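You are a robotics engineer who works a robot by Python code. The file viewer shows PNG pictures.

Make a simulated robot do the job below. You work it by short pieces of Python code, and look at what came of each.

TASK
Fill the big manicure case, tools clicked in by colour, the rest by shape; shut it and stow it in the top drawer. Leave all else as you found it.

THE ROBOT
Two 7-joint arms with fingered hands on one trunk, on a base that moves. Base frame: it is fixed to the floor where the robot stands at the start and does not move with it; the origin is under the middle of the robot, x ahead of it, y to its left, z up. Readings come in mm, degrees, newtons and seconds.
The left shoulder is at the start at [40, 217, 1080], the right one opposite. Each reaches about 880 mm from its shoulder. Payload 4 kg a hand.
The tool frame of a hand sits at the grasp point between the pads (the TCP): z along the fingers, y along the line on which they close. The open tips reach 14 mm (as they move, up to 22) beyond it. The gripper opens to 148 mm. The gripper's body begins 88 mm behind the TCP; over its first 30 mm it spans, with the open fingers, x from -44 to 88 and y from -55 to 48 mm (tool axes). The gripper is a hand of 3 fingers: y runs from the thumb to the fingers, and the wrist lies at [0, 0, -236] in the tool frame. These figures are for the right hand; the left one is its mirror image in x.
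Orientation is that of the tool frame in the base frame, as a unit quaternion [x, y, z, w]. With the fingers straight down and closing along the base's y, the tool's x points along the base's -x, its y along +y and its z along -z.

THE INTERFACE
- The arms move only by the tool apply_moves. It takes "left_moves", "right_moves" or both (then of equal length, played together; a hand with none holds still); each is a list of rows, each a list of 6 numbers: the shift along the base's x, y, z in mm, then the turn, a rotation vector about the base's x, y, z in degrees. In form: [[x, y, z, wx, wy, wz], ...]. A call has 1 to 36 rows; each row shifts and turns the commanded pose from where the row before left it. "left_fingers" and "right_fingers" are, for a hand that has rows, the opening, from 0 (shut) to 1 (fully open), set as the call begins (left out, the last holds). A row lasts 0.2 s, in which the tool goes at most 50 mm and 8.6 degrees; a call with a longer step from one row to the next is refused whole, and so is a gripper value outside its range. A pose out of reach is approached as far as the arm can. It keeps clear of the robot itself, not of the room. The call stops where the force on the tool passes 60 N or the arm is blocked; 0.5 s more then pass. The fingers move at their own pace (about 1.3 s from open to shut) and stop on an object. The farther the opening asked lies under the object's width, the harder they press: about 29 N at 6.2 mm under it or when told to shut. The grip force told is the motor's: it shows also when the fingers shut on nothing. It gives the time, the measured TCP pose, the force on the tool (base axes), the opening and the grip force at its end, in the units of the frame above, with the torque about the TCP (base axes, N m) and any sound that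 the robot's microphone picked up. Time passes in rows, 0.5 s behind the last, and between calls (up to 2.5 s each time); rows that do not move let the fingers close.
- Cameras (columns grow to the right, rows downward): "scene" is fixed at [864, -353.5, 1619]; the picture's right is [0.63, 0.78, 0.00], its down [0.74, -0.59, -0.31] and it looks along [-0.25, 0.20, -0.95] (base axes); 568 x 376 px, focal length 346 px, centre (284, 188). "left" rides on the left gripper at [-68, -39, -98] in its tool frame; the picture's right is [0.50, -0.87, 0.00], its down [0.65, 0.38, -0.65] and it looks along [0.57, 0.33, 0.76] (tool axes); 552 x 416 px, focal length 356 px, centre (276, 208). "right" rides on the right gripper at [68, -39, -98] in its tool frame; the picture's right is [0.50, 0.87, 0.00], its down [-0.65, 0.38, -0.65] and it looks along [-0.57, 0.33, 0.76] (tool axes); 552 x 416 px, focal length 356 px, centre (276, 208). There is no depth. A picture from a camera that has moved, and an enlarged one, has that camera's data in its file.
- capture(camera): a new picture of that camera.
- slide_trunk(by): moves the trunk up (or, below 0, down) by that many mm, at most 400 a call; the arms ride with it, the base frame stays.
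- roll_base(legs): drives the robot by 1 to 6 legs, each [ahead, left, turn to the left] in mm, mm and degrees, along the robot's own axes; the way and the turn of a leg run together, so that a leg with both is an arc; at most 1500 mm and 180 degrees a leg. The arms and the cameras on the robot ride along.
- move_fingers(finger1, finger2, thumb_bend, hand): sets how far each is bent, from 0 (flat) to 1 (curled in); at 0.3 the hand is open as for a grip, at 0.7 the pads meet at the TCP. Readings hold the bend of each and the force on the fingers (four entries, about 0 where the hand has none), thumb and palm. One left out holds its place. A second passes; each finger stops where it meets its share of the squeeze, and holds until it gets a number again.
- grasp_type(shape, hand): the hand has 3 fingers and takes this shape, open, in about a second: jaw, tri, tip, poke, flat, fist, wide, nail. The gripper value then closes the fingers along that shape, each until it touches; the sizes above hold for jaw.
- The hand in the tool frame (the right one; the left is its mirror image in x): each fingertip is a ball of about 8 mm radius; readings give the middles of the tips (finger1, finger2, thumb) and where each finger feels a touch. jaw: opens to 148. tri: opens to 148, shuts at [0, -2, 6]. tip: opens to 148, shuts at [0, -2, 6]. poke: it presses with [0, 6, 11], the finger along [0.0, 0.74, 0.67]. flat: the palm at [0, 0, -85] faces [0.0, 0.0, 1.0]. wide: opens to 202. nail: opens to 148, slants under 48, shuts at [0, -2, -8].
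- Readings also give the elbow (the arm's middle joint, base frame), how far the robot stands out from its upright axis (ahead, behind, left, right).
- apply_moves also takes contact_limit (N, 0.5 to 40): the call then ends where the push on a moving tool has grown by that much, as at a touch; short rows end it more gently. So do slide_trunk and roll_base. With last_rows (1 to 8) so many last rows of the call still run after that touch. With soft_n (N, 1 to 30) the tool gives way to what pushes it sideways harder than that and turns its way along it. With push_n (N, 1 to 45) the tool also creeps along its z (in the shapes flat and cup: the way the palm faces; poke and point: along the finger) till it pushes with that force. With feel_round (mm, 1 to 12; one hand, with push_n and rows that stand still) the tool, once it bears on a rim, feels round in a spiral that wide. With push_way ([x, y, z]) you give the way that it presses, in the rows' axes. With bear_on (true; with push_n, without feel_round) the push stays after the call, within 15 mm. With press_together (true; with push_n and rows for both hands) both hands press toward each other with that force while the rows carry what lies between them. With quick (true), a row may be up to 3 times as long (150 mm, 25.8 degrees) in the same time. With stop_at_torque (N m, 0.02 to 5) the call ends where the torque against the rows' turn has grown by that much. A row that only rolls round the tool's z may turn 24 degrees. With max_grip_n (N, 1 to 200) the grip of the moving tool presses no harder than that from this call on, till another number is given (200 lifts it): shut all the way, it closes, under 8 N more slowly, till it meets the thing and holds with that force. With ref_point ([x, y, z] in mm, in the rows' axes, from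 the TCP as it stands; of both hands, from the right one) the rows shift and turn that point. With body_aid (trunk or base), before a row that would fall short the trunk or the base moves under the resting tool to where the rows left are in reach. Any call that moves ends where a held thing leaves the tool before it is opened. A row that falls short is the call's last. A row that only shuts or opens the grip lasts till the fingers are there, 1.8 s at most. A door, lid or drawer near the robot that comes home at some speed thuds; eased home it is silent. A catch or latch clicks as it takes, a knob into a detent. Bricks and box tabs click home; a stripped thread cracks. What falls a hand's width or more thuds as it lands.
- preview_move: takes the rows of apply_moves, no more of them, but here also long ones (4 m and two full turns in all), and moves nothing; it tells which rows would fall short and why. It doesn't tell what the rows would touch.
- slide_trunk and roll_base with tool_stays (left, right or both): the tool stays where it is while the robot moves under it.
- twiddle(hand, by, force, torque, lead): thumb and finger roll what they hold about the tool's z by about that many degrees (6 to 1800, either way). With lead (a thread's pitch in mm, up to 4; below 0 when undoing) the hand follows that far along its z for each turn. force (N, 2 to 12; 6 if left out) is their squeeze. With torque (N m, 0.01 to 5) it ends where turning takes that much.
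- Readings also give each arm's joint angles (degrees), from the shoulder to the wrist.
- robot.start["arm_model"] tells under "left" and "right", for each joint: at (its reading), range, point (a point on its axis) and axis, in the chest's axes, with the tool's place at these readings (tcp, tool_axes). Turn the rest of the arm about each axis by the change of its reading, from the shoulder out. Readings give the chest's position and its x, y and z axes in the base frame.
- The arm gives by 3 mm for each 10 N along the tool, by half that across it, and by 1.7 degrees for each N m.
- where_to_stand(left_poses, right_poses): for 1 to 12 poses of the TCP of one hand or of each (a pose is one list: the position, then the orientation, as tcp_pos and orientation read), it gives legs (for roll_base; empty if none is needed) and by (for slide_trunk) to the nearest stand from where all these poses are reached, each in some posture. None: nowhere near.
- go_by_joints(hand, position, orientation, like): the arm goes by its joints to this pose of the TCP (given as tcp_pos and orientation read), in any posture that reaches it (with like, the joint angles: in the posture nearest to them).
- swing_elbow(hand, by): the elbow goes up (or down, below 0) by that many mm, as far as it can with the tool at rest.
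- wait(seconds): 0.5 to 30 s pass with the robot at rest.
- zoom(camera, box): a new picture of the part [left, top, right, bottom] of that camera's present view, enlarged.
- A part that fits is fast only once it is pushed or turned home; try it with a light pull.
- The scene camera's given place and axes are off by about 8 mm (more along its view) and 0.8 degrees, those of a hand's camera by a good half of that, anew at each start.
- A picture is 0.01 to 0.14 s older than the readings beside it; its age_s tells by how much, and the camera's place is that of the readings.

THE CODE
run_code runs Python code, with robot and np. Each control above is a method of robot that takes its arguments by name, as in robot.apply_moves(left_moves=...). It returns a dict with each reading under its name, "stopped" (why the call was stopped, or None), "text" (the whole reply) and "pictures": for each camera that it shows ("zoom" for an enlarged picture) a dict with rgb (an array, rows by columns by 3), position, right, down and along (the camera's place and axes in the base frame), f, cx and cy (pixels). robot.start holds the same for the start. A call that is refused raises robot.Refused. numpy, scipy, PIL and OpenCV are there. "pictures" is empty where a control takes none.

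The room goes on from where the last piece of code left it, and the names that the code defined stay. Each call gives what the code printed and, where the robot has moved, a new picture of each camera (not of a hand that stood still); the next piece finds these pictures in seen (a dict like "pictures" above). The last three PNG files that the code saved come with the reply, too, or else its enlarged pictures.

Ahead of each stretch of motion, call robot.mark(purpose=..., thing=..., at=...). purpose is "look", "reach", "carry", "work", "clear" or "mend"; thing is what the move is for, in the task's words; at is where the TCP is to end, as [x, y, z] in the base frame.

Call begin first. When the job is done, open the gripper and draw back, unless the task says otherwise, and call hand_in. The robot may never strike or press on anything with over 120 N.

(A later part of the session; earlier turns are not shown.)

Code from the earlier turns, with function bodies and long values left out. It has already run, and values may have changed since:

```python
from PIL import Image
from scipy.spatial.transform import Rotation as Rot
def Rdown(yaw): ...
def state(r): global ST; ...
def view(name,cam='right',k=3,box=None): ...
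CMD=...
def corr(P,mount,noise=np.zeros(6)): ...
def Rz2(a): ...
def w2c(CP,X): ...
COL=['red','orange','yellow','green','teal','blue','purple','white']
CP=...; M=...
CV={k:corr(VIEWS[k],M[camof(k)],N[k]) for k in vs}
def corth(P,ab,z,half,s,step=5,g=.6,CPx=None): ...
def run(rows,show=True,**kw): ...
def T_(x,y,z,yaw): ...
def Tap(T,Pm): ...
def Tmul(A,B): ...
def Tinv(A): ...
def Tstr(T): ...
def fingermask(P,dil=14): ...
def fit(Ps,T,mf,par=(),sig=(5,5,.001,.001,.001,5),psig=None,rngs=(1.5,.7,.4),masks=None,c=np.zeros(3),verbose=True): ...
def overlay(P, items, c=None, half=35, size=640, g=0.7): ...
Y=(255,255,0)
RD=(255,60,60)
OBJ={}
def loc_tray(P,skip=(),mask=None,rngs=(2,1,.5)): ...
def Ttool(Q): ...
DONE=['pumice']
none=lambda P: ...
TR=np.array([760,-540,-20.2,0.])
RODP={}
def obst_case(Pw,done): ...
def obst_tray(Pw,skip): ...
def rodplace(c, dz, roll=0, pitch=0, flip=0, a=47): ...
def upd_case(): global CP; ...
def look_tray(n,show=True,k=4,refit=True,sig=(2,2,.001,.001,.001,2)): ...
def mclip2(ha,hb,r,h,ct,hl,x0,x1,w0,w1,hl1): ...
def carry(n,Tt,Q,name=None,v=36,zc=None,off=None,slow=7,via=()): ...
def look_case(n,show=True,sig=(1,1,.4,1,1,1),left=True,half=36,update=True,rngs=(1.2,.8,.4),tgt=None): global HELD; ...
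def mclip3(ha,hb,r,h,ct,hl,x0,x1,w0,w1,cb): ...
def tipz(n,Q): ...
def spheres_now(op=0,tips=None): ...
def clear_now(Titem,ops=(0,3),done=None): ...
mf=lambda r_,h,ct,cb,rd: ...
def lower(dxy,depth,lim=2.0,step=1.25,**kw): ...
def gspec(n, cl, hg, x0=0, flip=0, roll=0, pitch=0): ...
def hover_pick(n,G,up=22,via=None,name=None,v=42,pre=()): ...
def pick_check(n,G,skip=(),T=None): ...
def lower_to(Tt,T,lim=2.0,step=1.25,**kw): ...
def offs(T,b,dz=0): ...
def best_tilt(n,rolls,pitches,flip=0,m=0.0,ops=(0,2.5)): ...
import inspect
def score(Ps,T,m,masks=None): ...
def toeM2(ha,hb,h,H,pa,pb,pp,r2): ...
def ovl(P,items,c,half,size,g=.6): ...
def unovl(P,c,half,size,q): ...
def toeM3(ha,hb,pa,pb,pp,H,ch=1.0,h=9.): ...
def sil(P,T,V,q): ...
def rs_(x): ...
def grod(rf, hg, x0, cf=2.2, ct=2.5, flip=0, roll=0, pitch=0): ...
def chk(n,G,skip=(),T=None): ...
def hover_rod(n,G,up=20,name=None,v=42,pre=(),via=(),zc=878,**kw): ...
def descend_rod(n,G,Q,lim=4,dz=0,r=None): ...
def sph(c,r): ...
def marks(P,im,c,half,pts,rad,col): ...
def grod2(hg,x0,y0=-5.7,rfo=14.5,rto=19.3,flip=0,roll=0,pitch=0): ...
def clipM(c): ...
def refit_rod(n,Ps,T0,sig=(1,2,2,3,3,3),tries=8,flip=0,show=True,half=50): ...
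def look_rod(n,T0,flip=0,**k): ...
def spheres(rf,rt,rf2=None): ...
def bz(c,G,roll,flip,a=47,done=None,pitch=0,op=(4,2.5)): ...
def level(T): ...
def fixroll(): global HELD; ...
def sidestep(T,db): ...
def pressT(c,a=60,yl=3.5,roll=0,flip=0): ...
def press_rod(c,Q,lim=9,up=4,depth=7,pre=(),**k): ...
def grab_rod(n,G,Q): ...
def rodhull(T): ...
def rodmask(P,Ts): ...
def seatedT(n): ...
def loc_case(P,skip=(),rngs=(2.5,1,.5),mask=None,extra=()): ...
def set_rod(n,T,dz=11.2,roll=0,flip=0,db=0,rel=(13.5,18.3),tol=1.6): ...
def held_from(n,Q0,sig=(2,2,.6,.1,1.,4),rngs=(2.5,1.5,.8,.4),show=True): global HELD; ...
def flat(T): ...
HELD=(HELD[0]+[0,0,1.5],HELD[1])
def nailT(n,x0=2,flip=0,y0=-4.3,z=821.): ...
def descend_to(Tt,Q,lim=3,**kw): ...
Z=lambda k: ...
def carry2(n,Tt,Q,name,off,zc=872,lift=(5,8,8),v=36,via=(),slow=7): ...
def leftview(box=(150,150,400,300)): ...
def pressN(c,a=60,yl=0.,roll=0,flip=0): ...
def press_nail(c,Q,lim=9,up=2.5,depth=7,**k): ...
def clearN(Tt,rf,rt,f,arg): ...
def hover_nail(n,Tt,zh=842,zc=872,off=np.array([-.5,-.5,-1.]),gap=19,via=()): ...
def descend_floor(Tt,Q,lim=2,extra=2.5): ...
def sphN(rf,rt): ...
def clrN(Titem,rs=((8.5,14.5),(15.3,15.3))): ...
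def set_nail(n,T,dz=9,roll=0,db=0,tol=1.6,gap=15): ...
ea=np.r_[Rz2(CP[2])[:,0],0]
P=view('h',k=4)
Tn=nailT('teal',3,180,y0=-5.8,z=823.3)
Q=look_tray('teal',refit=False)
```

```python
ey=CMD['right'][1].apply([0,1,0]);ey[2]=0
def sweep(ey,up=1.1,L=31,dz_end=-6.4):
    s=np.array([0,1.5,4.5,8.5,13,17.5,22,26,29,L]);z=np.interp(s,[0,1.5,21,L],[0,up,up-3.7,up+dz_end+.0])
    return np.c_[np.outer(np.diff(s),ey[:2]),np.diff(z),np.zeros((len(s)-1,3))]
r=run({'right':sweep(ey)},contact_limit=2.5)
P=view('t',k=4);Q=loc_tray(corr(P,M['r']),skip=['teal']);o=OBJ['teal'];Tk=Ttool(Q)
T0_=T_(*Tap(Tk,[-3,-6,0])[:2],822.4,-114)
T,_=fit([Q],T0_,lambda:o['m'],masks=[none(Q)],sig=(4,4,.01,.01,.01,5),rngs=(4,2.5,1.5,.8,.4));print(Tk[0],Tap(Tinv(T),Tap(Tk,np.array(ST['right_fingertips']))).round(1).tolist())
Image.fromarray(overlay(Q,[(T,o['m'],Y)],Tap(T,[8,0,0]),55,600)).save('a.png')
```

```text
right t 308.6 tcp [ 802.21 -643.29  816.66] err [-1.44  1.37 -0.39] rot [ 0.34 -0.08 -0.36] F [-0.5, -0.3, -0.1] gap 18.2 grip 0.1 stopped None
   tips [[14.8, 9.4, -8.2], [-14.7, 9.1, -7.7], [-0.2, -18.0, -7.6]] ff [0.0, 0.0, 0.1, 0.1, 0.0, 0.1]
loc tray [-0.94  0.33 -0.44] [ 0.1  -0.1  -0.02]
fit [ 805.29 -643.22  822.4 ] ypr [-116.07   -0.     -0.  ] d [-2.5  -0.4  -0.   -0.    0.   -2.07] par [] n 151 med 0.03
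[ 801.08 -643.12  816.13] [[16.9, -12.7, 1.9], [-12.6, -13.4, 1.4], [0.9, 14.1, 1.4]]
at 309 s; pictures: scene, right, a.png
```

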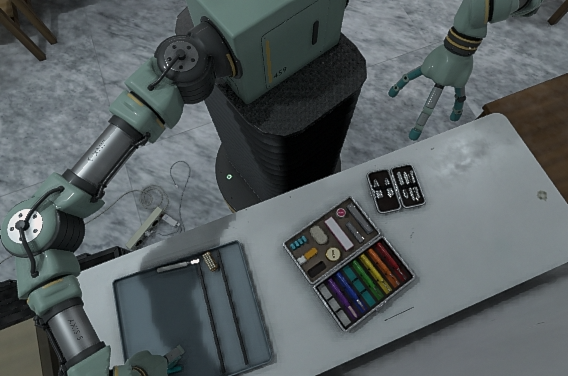

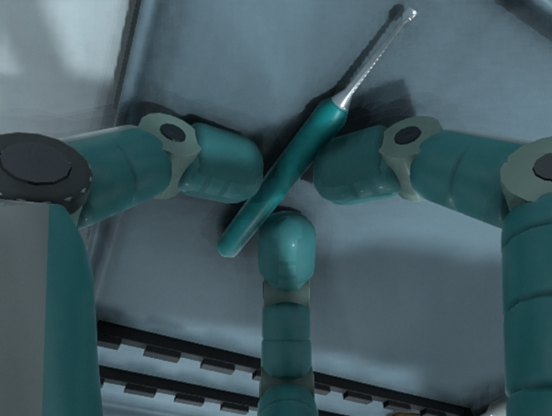

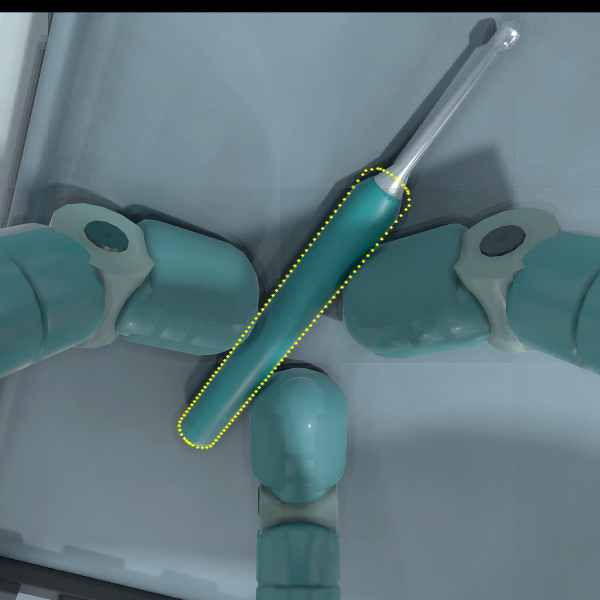

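```python
o['T']=T
r=run({'right':Z(3)},push_n=3)
r=run({'right':Z(5)},push_n=3,right_fingers=0.,max_grip_n=5)
P=view('t',k=4);Q=loc_tray(corr(P,M['r']),skip=['teal']);Q=held_from('teal',Q,sig=(2,2,1,.1,1,4))
```

```text
right t 309.9 tcp [ 801.7  -644.2   813.28] err [0. 0. 0.] rot [ 0.27 -0.08 -0.35] F [0.35, -0.27, 0.79] gap 18.3 grip 0.1 stopped None
   tips [[14.8, 9.4, -8.2], [-14.7, 9.1, -7.7], [0.1, -17.2, -7.7]] ff [0.7, 0.8, 0.0, 0.0, 1.1, 0.0]
  >> right_touch: [[15.2, 8.7, 0.2], [-13.8, 9.1, 0.5], [-0.1, -16.8, 0.0]]
right t 311.5 tcp [ 801.33 -643.96  813.11] err [0. 0. 0.] rot [ 0.3  -0.02 -0.38] F [-0.81, 0.04, 3.42] gap 7.0 grip 5.2 stopped None
   tips [[7.0, 4.9, -8.3], [-6.7, 4.5, -7.6], [0.0, -15.1, -7.9]] ff [6.7, 6.0, 0.0, 0.0, 5.8, 0.0]
  >> right_touch: [[3.6, 1.7, -5.1], [-3.2, 2.5, -5.7], [0.6, -10.2, -5.9]]
loc tray [0.02 0.17 0.41] [-0.02 -0.02  0.01]
fit [ 807.34 -643.35  821.75] ypr [-114.01   -0.25   -0.51] d [ 2.06 -0.13 -0.65 -0.01  0.57  2.06] par [] n 130 med 0.05
in tool [-2.83 -5.34 -8.19] ypr [ -0.11   0.35 180.  ] tips in thing [[9.8, -10.3, 0.1], [-3.9, -9.8, -0.6], [2.8, 9.8, -0.3]]
at 312 s; pictures: scene, right, a.png
```

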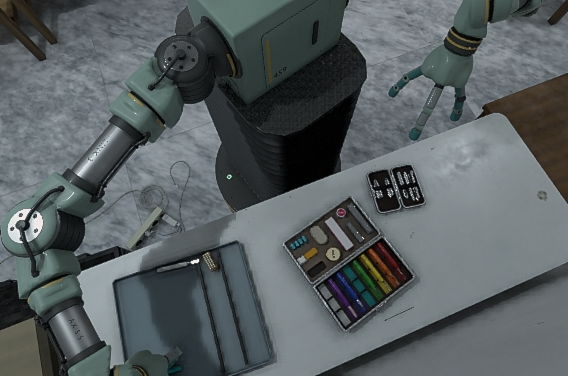

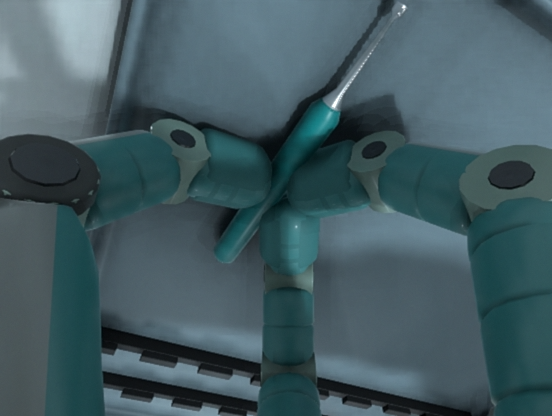

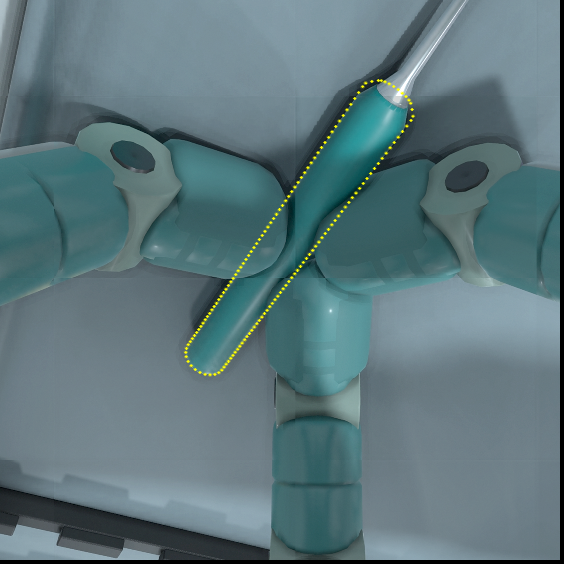

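```python
HELD=(HELD[0]+[0,0,.8],HELD[1])
print([(dz,clrN(rodplace('teal',dz))) for dz in(10,11,12,13)])
Tt=rodplace('teal',17.5)
r=carry2('teal',Tt,Q,'teal tool',off=np.array([0.8,-1.5,-2.]),zc=862)
if not r['stopped']:
    Q,T=look_case('teal',sig=(1.5,1.5,2,.1,2,2),rngs=(2.5,1.2,.8,.4),half=45,tgt=Tt)
```

```text
[(10, (0.1, 'clip')), (11, (1.0, 'clip')), (12, (2.0, 'clip')), (13, (3.0, 'clip'))]
right t 317.4 tcp [ 919.27 -210.45  834.63] err [0.21 1.32 0.3 ] rot [ 0.01  0.12 -0.62] F [0.5, -0.2, -1.2] gap 6.5 grip 5.2 stopped None
   tips [[7.0, 4.9, -8.3], [-6.7, 4.5, -7.6], [0.0, -15.1, -7.9]] ff [6.2, 5.4, 0.0, 0.0, 4.8, 0.0]
  >> right_touch: [[2.9, 3.1, -4.3], [-2.4, 3.0, -4.1], [-0.1, -10.3, -4.9]]
loc case [ 1.29 -1.55 -1.25] [ 0.02 -0.07 -0.04] n 368 med 0.03
tool-cmd [ 1.4  -0.3  -0.86]
loc case [-0.59 -0.25 -0.05] [ 0.01 -0.03  0.04] n 124 med 0.06
carried [ 0.52  1.23 18.64] ypr [-0.19 -0.1   0.11] 
seen    [-0.79  0.74 17.29] ypr [ 0.68 -1.49  0.19]
target  [ 0.   0.  17.5] ypr [0. 0. 0.]
at 317 s; pictures: scene, right, a.png
```

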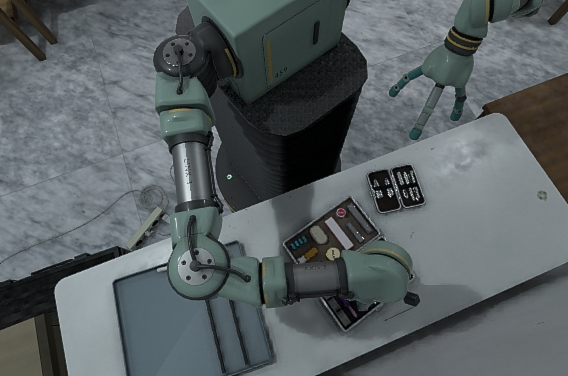

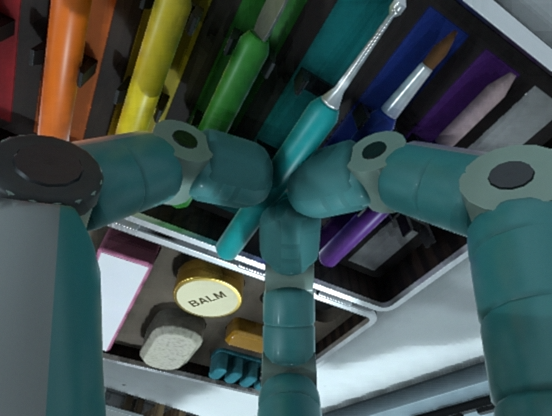

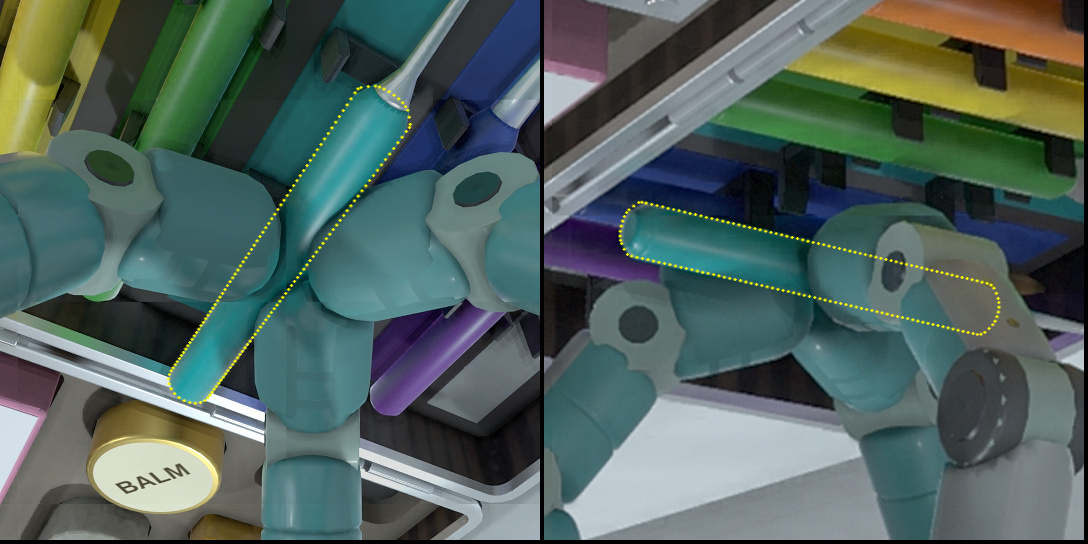

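```python
Q,T,ok=set_nail('teal',T,dz=10.5)
```

```text
lower [ 0.52 -0.84 -6.88 -0.1   1.5  -0.68]
right t 319.3 tcp [ 920.92 -211.34  827.52] err [1.34 1.28 0.07] rot [-0.31 -0.06 -0.48] F [0.2, -0.2, -1.0] gap 6.5 grip 4.9 stopped None
   tips [[7.0, 4.9, -8.3], [-6.7, 4.5, -7.6], [0.0, -15.1, -7.9]] ff [6.2, 5.4, 0.0, 0.0, 4.8, 0.0]
  >> right_touch: [[3.8, 3.5, -3.8], [-3.3, 2.9, -3.8], [-0.2, -9.6, -5.8]]
loc case [ 0.94 -1.41 -0.56] [ 0.08  0.03 -0.08] n 324 med 0.03
tool-cmd [ 2.38 -0.36 -0.47]
loc case [-0.6  -0.27 -0.04] [ 0.01 -0.02  0.04] n 104 med 0.05
carried [ 0.93  0.03 10.84] ypr [ 0.19 -0.3  -0.35] 
seen    [ 0.92 -0.02 10.71] ypr [ 0.09  0.11 -0.38]
target  [ 0.   0.  10.5] ypr [0. 0. 0.]
at the clips [[-1.1, -0.0, 0.2], [28.9, 0.0, 0.2]]
right t 320.4 tcp [ 921.14 -211.44  827.41] err [ 1.56  1.18 -0.04] rot [-0.31 -0.06 -0.48] F [0.06, -0.05, -0.28] gap 15.7 grip 0.1 stopped None
   tips [[13.9, 7.7, -7.8], [-14.1, 7.8, -7.6], [-0.2, -16.2, -8.3]] ff [0.0, 0.0, 0.1, 0.0, 0.0, 0.1]
loc case [ 0.93 -1.42 -0.68] [ 0.12  0.03 -0.07] n 308 med 0.03
loc case [-0.51 -0.22 -0.08] [ 0.   -0.02  0.04] n 80 med 0.04
235 [ 0.22 -1.28 -0.9 ] ypr [-0.75  2.38 -0.09]
233 [ 0.07 -0.59  0.9 ] ypr [ 0.4  -0.65  0.03]
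at 320 s; pictures: scene, right, a.png
```

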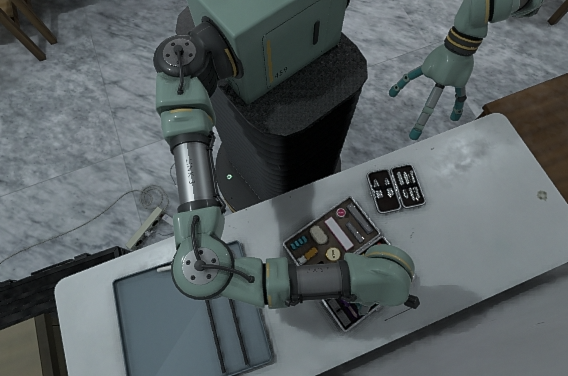

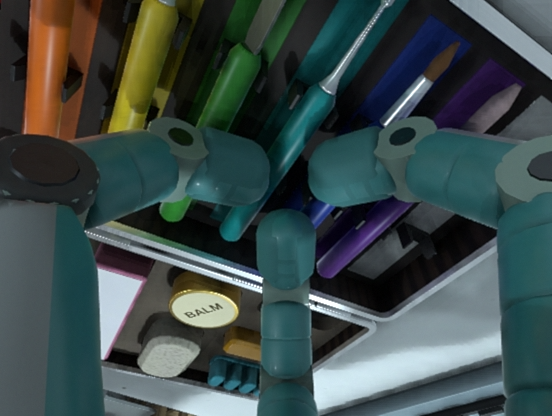

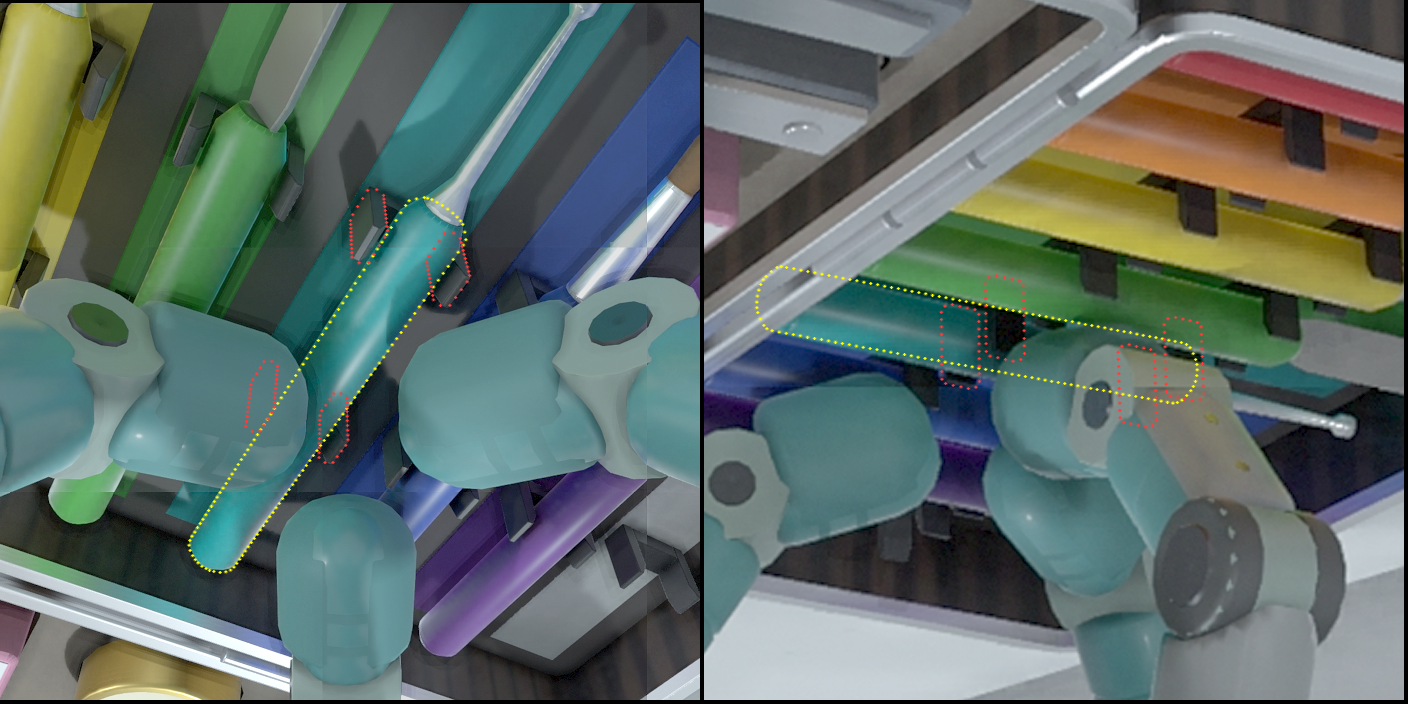

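```python
r=press_nail('teal',Q,flip=180,lim=8)
P=view('h',k=4);Q=loc_case(corr(P,M['r']),skip=DONE+['teal'],rngs=(4,2,1,.5))
Image.fromarray(corth(Q,[60,-10],823.4,(58,60),6,5)).save('a.png')
```

```text
right t 322.9 tcp [ 931.36 -206.39  826.59] err [0. 0. 0.] rot [-0.13  0.27 -0.36] F [-1.6, 1.0, 1.7] gap 0.0 grip 8.4 stopped stopped in row 9 (right hand): the force on the tool changed by as much as was asked; the commanded pose now lies on the row's line, as far along as the tool got
   tips [[5.5, 4.3, -9.5], [-6.1, 3.9, -7.9], [0.0, -6.3, -7.3]] ff [0.1, 0.0, 0.0, 0.0, 0.0, 0.0]
  >> heard: snap
  >> stopped in row 9 (right hand): the force on the tool changed by as much as was asked; the commanded pose now lies on the row's line, as far along as the tool got
loc case [ 0.32 -1.62 -1.61] [0.01 0.08 0.03] n 370 med 0.04
at 323 s; pictures: scene, right, a.png
```

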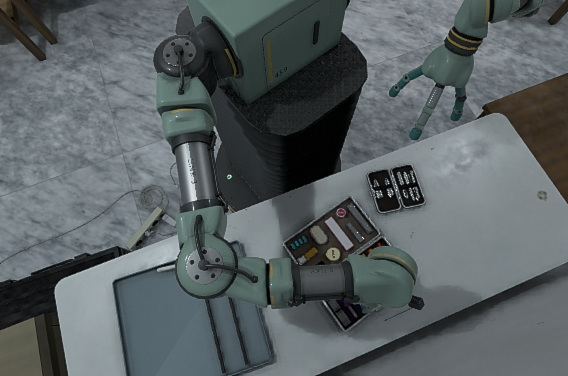

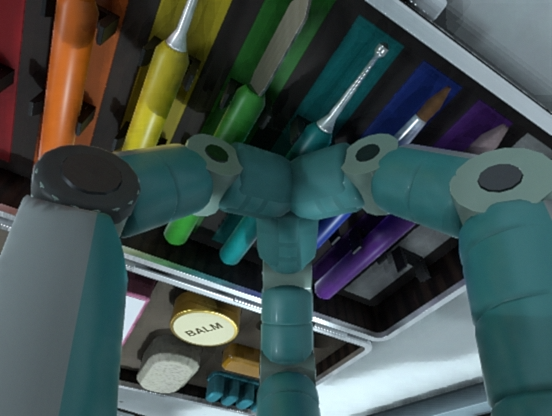

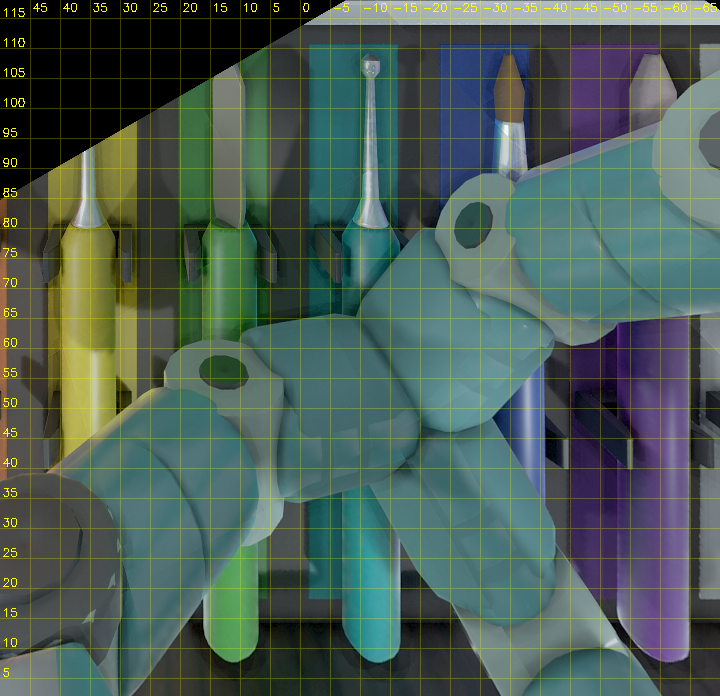

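```python
DONE.append('teal');OBJ['teal']['on']=0
src=inspect.getsource(obst_tray).replace("sd_wall(ab,z,-4.5,-10.2,132,146.8,3,826,8)","sd_wall(ab,z,-4.5,-10.2,128.6,143.6,6,826.4,3)");exec(src)
ow=OBJ['white'];print(Tstr(ow['T']))
def whiteT(s,zb,yaw=251,roll=6,pitch=2.5,x0=5):
    # thumb 11.5 mm behind the axis at s=0; zb: height of the thumb's underside
    R=Rdown(yaw)*Rot.from_euler('XY',[roll,pitch],degrees=True)
    pa=Tap(ow['T'],[x0,0,0]);ea_=np.r_[Rz2(TR[2])[:,0],0];th=pa+ea_*(s-11.5);th[2]=zb+7.5
    return (th-R.apply([0,-17.5,-9.4]),R)
for sg in((6,2.5),(-6,2.5),(-6,-2.5),(6,-2.5)):
    Tk=whiteT(0,826.5,roll=sg[0],pitch=sg[1]);print(sg,Tap(Tk,np.array([[15,9,-9.4],[-15,9,-9.4],[0,-17.5,-9.4]]))[:,2],w2c(TR,Tap(Tk,np.array([[15,9,-9.4],[-15,9,-9.4],[0,-17.5,-9.4]]))).round(1).tolist())
```

```text
[ 637.63 -516.49  824.85] ypr [63.96 -4.81  0.  ]
(6, 2.5) [831.88 830.58 834.  ] [[-110.3, -1.5], [-109.8, -31.5], [-136.4, -17.1]]
(-6, 2.5) [837.42 836.12 834.  ] [[-110.4, -1.5], [-109.6, -31.5], [-136.4, -17.1]]
(-6, -2.5) [836.12 837.42 834.  ] [[-110.3, -1.5], [-109.8, -31.5], [-136.4, -17.1]]
(6, -2.5) [830.58 831.88 834.  ] [[-110.4, -1.5], [-109.6, -31.5], [-136.4, -17.1]]
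at 323 s; pictures: none, as the robot has not moved
```

```python
WK=dict(yaw=250,roll=10,pitch=1.5,x0=8)
Ta=whiteT(0,828.5,**WK);Tb=whiteT(24,822.9,**WK)
print(clearN(Ta,17.6,17.6,obst_tray,[]),clearN(Tb,17.6,17.6,obst_tray,['white']),Ta[0],Tb[0])
p0,R0=CMD['right'];dR=np.degrees((Ta[1]*R0.inv()).as_rotvec())
r=robot.preview_move(right_moves=[[0,0,40,0,0,0],[*(Ta[0]+[0,0,40]-p0-[0,0,40]),*dR],[0,0,-40,0,0,0],[*(Tb[0]-Ta[0]),0,0,0]]);print(r['text'])
```

```text
[(-0.2, 'white'), (3.6, 'white'), (2.1, 'rim')] [(1.7, 'rail35'), (37.3, 'rim'), (4.8, 'rim')] [ 645.08 -510.46  823.71] [ 667.6  -518.75  818.11]
every row is in reach
right fingertips at the last pose, as now bent (base frame): [[672.0, -517.0, 824.0], [668.0, -527.0, 824.0], [661.0, -518.0, 826.0]]
at 323 s; pictures: scene
```

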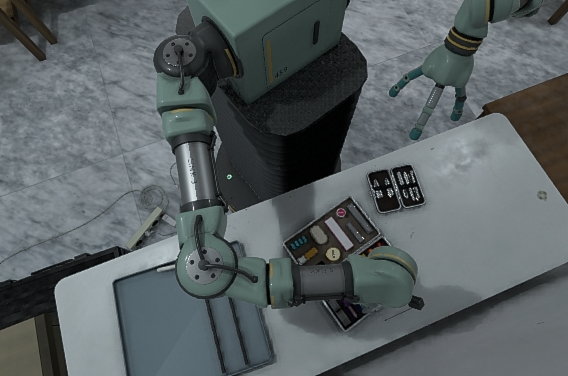

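```python
WK=dict(yaw=249,roll=10,pitch=1.5,x0=8)
def whiteT(s,zb,yaw=251,roll=6,pitch=2.5,x0=5,rt=18.5):
    R=Rdown(yaw)*Rot.from_euler('XY',[roll,pitch],degrees=True)
    pa=Tap(ow['T'],[x0,0,0]);ea_=np.r_[Rz2(TR[2])[:,0],0];th=pa+ea_*(s-11.7);th[2]=zb+7.5
    return (th-R.apply([0,-rt,-9.4]),R)
Ta=whiteT(0,828.5,**WK)
hover_nail('white',Ta,zh=843,zc=868,gap=21)
upd_case();Q=look_tray('white',refit=False);CV['t15']=Q
Image.fromarray(overlay(Q,[(ow['T'],ow['m'],Y),(OBJ['brush']['T'],OBJ['brush']['m'],RD)],Tap(ow['T'],[25,0,0]),80,900)).save('a.png')
```

```text
right t 328.5 tcp [ 644.73 -511.01  841.49] err [-1.48 -0.5  -1.51] rot [ 0.   -0.01 -0.19] F [-1.2, -0.4, -1.3] gap 20.6 grip 0.1 stopped None
   tips [[15.6, 9.2, -8.9], [-15.8, 8.9, -7.9], [0.4, -18.8, -7.4]] ff [0.1, 0.0, 0.0, 0.0, 0.0, 0.1]
case [ 872.73 -193.04   -3.79] moved [-0. -0.  0.] n 162 med 0.05
loc tray [ 0.92 -1.5   0.8 ] [0.08 0.02 0.03]
tool-cmd [-0.56 -2.14 -0.63]
fit [ 636.62 -515.03  824.85] ypr [63.69 -4.81 -0.  ] d [-1.01  1.46  0.    0.   -0.   -0.27] par [] n 103 med 0.05
at 328 s; pictures: scene, right, a.png
```

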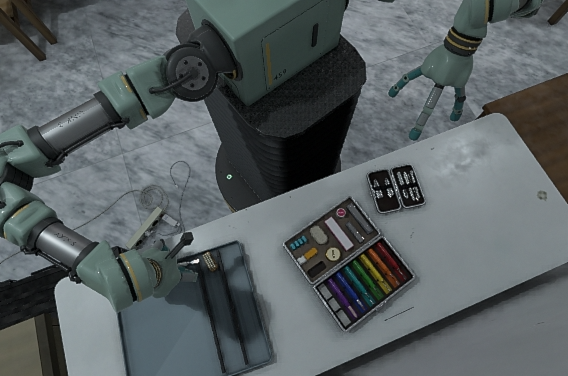

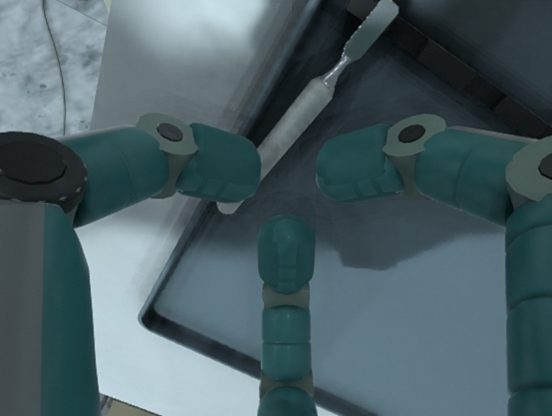

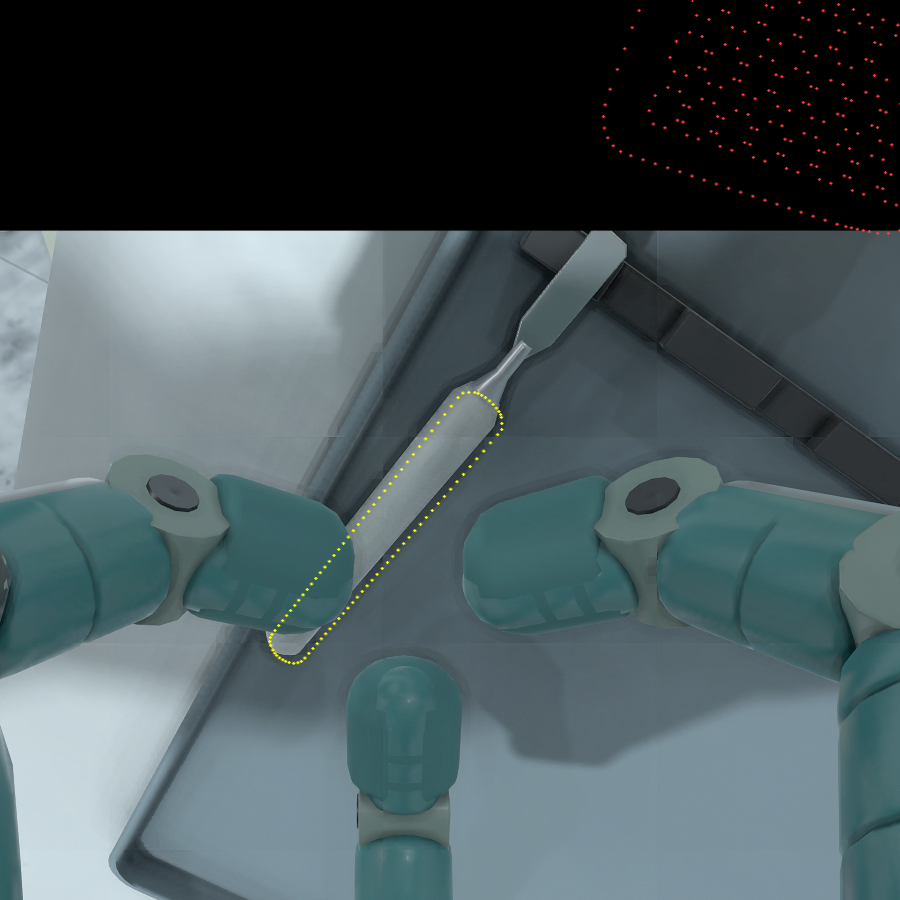

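```python
ow['T'],_=fit([Q],ow['T'],lambda:ow['m'],masks=[fingermask(Q)],sig=(3,3,.001,.001,.001,2),rngs=(2.5,1.5,.8,.4))
Ta=whiteT(-.3,827.5,**WK)
descend_floor(Ta,Q,lim=1.3,extra=3)
def raw_view(name='t'):
    return corr(view(name,k=4),M['r'])
Q0=Q;Q=raw_view();T,_=fit([Q],ow['T'],lambda:ow['m'],masks=[fingermask(Q)],sig=(3,3,1,.001,.001,2),rngs=(2.5,1.5,.8,.4))
print(Ttool(Q)[0],Tap(Tinv(T),Tap(Ttool(Q),np.array(ST['right_fingertips']))).round(1).tolist())
Image.fromarray(overlay(Q,[(T,ow['m'],Y)],Tap(T,[15,0,0]),60,700)).save('a.png')
```

```text
fit [ 636.7  -514.86  824.85] ypr [63.68 -4.81 -0.  ] d [-0.92  1.63  0.   -0.    0.   -0.29] par [] n 103 med 0.06
right t 330.9 tcp [ 643.49 -507.76  820.4 ] err [0. 0. 0.] rot [ 0.01  0.03 -0.42] F [-0.3, 0.6, -0.2] gap 20.5 grip 0.2 stopped stopped in row 8 (right hand): the force on the tool changed by as much as was asked; the commanded pose now lies on the row's line, as far along as the tool got
   tips [[15.6, 9.2, -8.9], [-15.8, 8.9, -7.9], [0.4, -18.8, -7.4]] ff [0.0, 0.0, 0.0, 0.0, 0.1, 0.1]
  >> stopped in row 8 (right hand): the force on the tool changed by as much as was asked; the commanded pose now lies on the row's line, as far along as the tool got
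fit [ 636.06 -512.71  824.62] ypr [63.56 -4.81 -0.  ] d [-0.64  2.16 -0.23  0.   -0.   -0.12] par [] n 126 med 0.02
[ 643.49 -507.76  820.4 ] [[24.2, -13.7, 1.3], [-7.1, -15.9, 2.2], [6.9, 12.7, 5.8]]
at 331 s; pictures: scene, right, a.png
```

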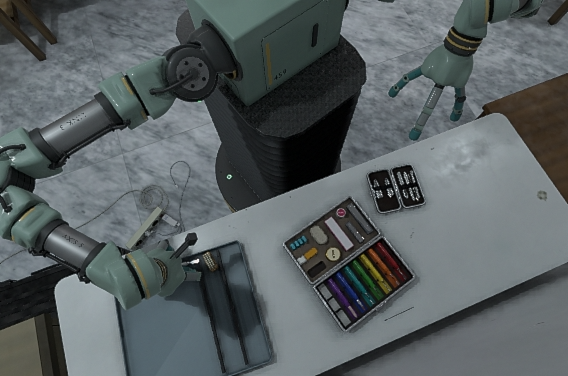

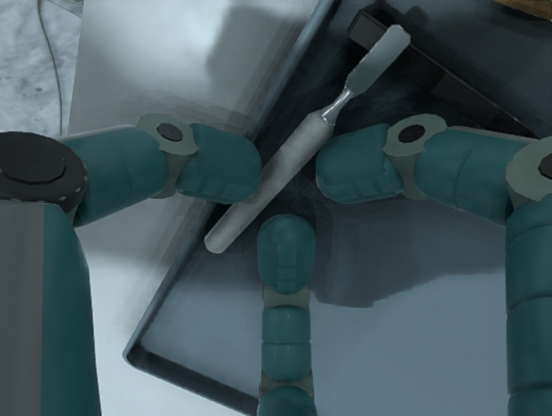

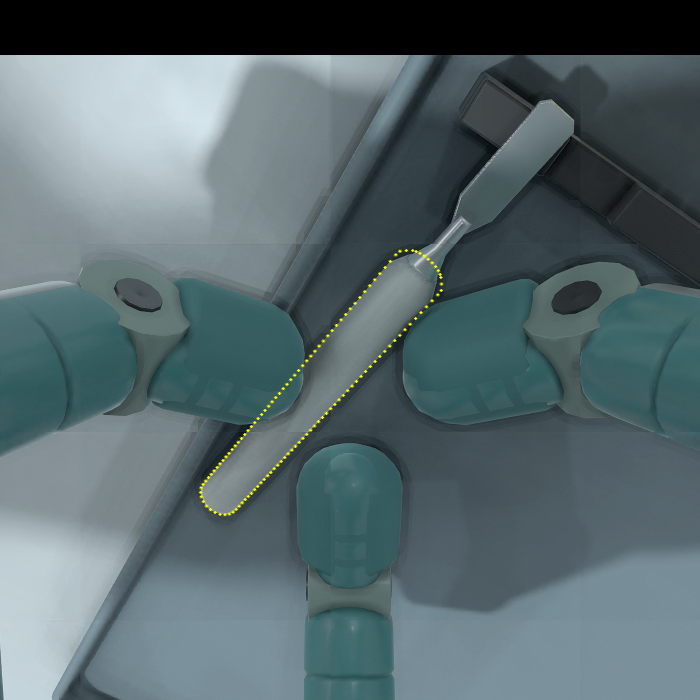

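```python
eaT=np.r_[Rz2(TR[2])[:,0],0]
s=np.array([0,1.5,4.5,8.5,13,17.5,21.5,24.5]);z=np.interp(s,[0,1.5,8,24.5],[0,.6,.3,-.6])
rows=np.c_[np.outer(np.diff(s),eaT[:2]),np.diff(z),np.zeros((len(s)-1,2)),np.r_[0,0,0,0,1,1,1]]
r=run({'right':rows},contact_limit=2.5)
Q=raw_view();Tk=Ttool(Q);res=[]
for yw in(66,72,78):
    T0_=(np.r_[Tap(Tk,[-8,-6,0])[:2],824.],Rot.from_euler('ZY',[yw,-3.2],degrees=True))
    Tq,_=fit([Q],T0_,lambda:ow['m'],masks=[fingermask(Q)],sig=(4,4,.5,.001,.5,5),rngs=(3,2,1.2,.6,.4),verbose=False);res.append((score([Q],Tq,ow['m']),Tq))
T=max(res,key=lambda r:r[0])[1];print(Tstr(T),Tk[0],Tap(Tinv(T),Tap(Tk,np.array(ST['right_fingertips']))).round(1).tolist())
Image.fromarray(overlay(Q,[(T,ow['m'],Y)],Tap(T,[15,0,0]),60,700)).save('a.png')
```

```text
right t 333.1 tcp [ 665.73 -515.93  820.05] err [-0.75  0.29  0.24] rot [ 0.3   0.12 -0.5 ] F [0.7, -0.2, 0.2] gap 20.5 grip 0.1 stopped None
   tips [[15.6, 9.2, -8.9], [-15.8, 8.9, -7.9], [0.4, -18.8, -7.4]] ff [0.1, 0.0, 0.0, 0.0, 0.2, 0.1]
[ 655.71 -521.1   824.46] ypr [71.51 -3.29 -0.23] [ 665.73 -515.93  820.05] [[23.6, -18.5, 1.8], [-7.8, -18.0, 1.7], [8.5, 9.3, 5.8]]
at 333 s; pictures: scene, right, a.png
```

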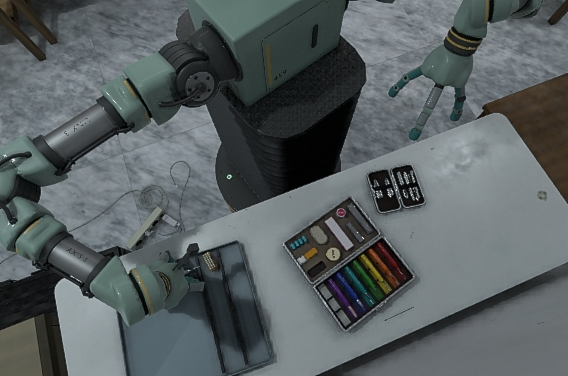

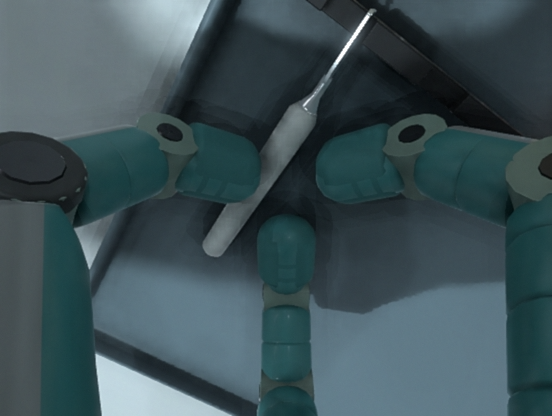

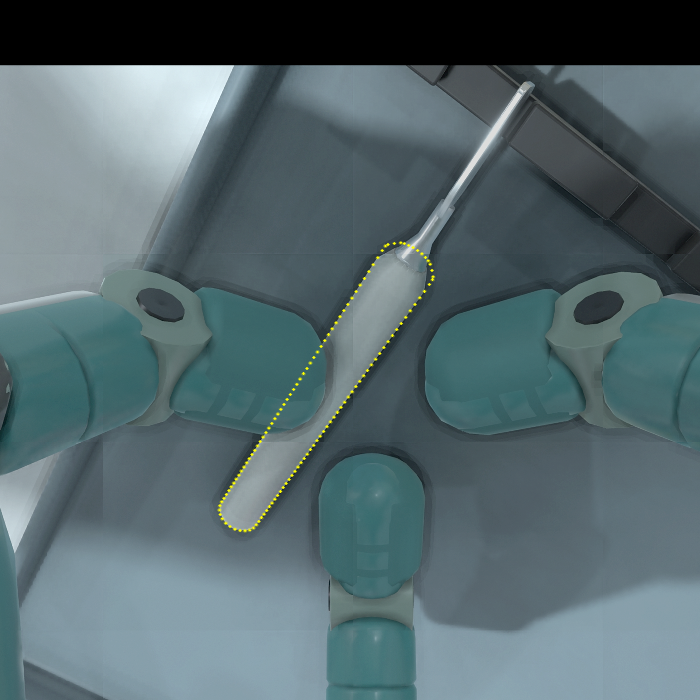

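```python
ow['T']=level(T)
d=-eaT*4.2
r=run({'right':np.r_[[np.r_[d*.6,0,0,0]],[np.r_[d*.4+[0,0,-.6],0,0,0]],[[0,0,-1,0,0,0]]*6]},contact_limit=2.2,right_fingers=15/148)
Q=raw_view();Tk=Ttool(Q);T,_=fit([Q],ow['T'],lambda:ow['m'],masks=[fingermask(Q)],sig=(3,3,1,.001,.5,3),rngs=(2.5,1.5,.8,.4))
print(Tk[0],Tap(Tinv(T),Tap(Tk,np.array(ST['right_fingertips']))).round(1).tolist())
Image.fromarray(overlay(Q,[(T,ow['m'],Y)],Tap(T,[15,0,0]),60,700)).save('a.png')
```

```text
right t 335.5 tcp [ 662.45 -514.75  815.86] err [0. 0. 0.] rot [ 0.13  0.16 -0.59] F [1.4, 0.2, 0.8] gap 15.1 grip 0.1 stopped stopped in row 8 (right hand): the force on the tool changed by as much as was asked; the commanded pose now lies on the row's line, as far along as the tool got
   tips [[12.9, 7.6, -7.8], [-13.1, 7.1, -7.7], [0.2, -15.9, -7.6]] ff [0.0, 0.8, 0.1, 0.0, 0.2, 0.0]
  >> right_touch: [-, [-14.2, 9.0, -3.0], -]
  >> stopped in row 8 (right hand): the force on the tool changed by as much as was asked; the commanded pose now lies on the row's line, as far along as the tool got
fit [ 657.28 -521.34  824.83] ypr [71.64 -3.28  0.03] d [ 1.57 -0.24  0.37 -0.    0.03  0.13] par [] n 104 med 0.02
[ 662.45 -514.75  815.86] [[20.4, -11.8, -3.5], [-5.6, -11.1, -2.7], [7.9, 11.5, 0.9]]
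at 336 s; pictures: scene, right, a.png
```

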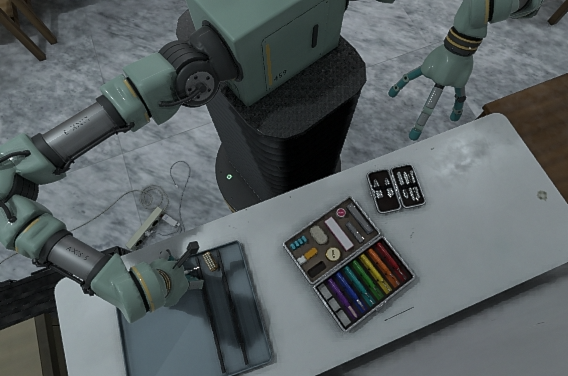

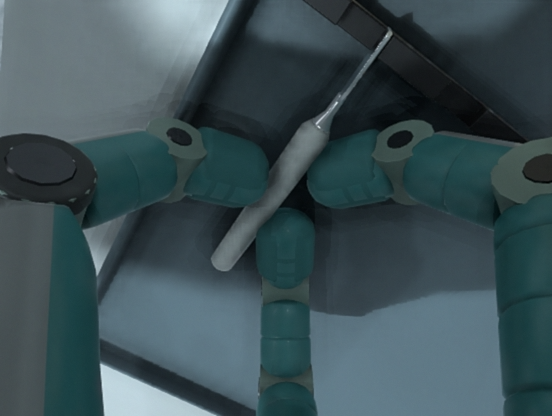

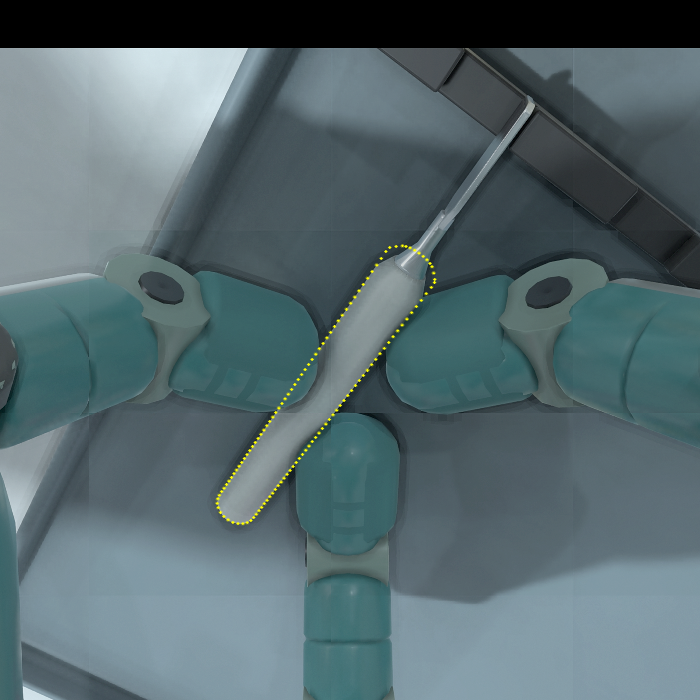

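```python
ow['T']=level(T)
r=run({'right':Z(4)},push_n=2,right_fingers=0.,max_grip_n=5)
Q=raw_view('g');Q=held_from('white',Q,sig=(2,2,1,.1,1.5,4))
for ro in(0,-8,-12,-16): print(ro,[(dz,clrN(rodplace('white',dz,ro))) for dz in(13,14,15,16,17,18)])
```

```text
right t 337.1 tcp [ 662.55 -514.55  815.59] err [0. 0. 0.] rot [ 0.19  0.17 -0.57] F [0.13, -0.13, 1.59] gap 7.9 grip 5.4 stopped None
   tips [[8.0, 5.1, -9.1], [-6.1, 4.5, -8.1], [-0.5, -15.1, -7.5]] ff [2.9, 3.9, 0.0, 0.1, 4.7, 0.0]
  >> right_touch: [[4.9, 1.5, -6.7], [-4.7, -0.6, -6.7], [0.4, -8.1, -7.0]]
fit [ 656.61 -520.6   824.65] ypr [71.66 -3.5  -0.63] d [-0.66  0.74 -0.18  0.01 -0.67 -0.02] par [] n 94 med 0.02
in tool [-7.37 -5.29 -8.47] ypr [ -0.6    1.76 180.  ] tips in thing [[15.3, -10.6, 0.2], [1.2, -9.8, -0.4], [6.9, 9.7, -1.2]]
0 [(13, (-6.2, 'wall')), (14, (-5.2, 'wall')), (15, (-4.2, 'wall')), (16, (-3.2, 'wall')), (17, (-2.2, 'wall')), (18, (-1.2, 'wall'))]
-8 [(13, (-4.1, 'wall')), (14, (-3.1, 'wall')), (15, (-2.1, 'wall')), (16, (-1.1, 'wall')), (17, (-0.1, 'wall')), (18, (0.9, 'wall'))]
-12 [(13, (-3.1, 'wall')), (14, (-2.1, 'wall')), (15, (-1.1, 'wall')), (16, (-0.1, 'wall')), (17, (0.9, 'wall')), (18, (1.9, 'wall'))]
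-16 [(13, (-2.0, 'wall')), (14, (-1.0, 'wall')), (15, (-0.0, 'wall')), (16, (0.9, 'wall')), (17, (1.8, 'wall')), (18, (2.7, 'wall'))]
at 337 s; pictures: scene, right, a.png
```

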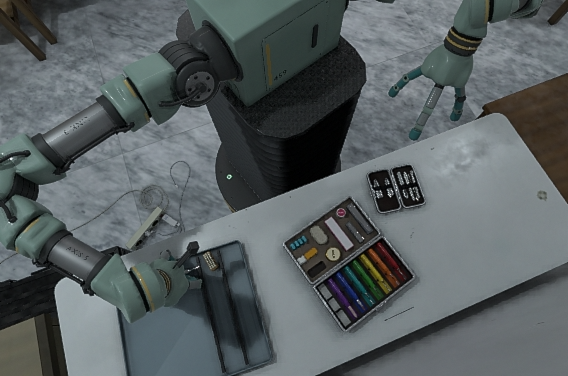

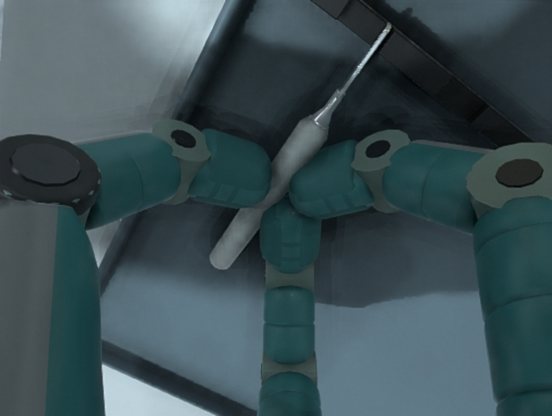

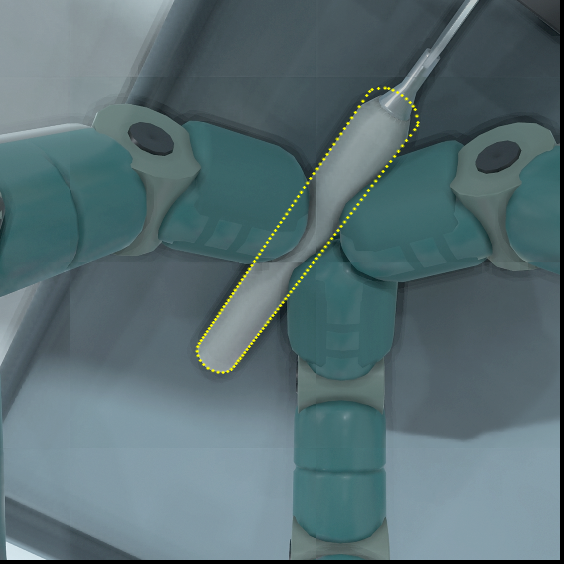

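```python
for n in COL: RODP[n]=rodplace(n,1.15)
RODP.pop('white')
Tt=Tmul(rodplace('white',15.5,-15),Tinv(HELD));print(clearN(Tt,15.3,15.3,obst_case,DONE))
Tt=rodplace('white',21,-15)
r=carry2('white',Tt,Q,'white tool',off=np.array([1.0,-1.5,-1.]),zc=866,via=[([700,-470,872],None)])
if not r['stopped']:
    Q,T=look_case('white',sig=(1.5,1.5,2,.1,2,2),rngs=(2.5,1.2,.8,.4),half=45,tgt=Tt)
```

```text
[(0.2, 'wall'), (0.9, 'wall'), (0.3, 'purple')]
right t 341.7 tcp [ 900.35 -299.55  863.64] err [-17.97 -15.15  26.41] rot [1.88 0.96 5.38] F [0.5, 1.4, -0.8] gap 7.6 grip 5.1 stopped None
   tips [[8.0, 5.1, -9.1], [-6.1, 4.5, -8.1], [-0.5, -15.1, -7.5]] ff [0.0, 3.9, 0.1, 0.0, 4.4, 0.0]
  >> right_touch: [-, [-3.9, 0.7, -7.0], [0.6, -8.6, -6.5]]
  >> right hand out of reach, approached as far as the arm can: row 16 (row 16: joint 1, 2 at its end (1 is at the shoulder); short by 8.0 mm and 2.0 degrees)
loc case [ 0.55 -1.52 -0.34] [ 0.06  0.03 -0.03] n 132 med 0.00
tool-cmd [-17.35 -16.79  26.1 ]
loc case [-0.35  0.   -0.2 ] [-0.01 -0.01  0.02] n 57 med 0.04
carried [-17.84 -17.42  48.47] ypr [  5.91   1.32 -13.37] 
seen    [-19.25 -19.02  46.69] ypr [  6.09   0.25 -13.41]
target  [ 0.  0. 21.] ypr [  0.   0. -15.]
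at 342 s; pictures: scene, right, a.png
```

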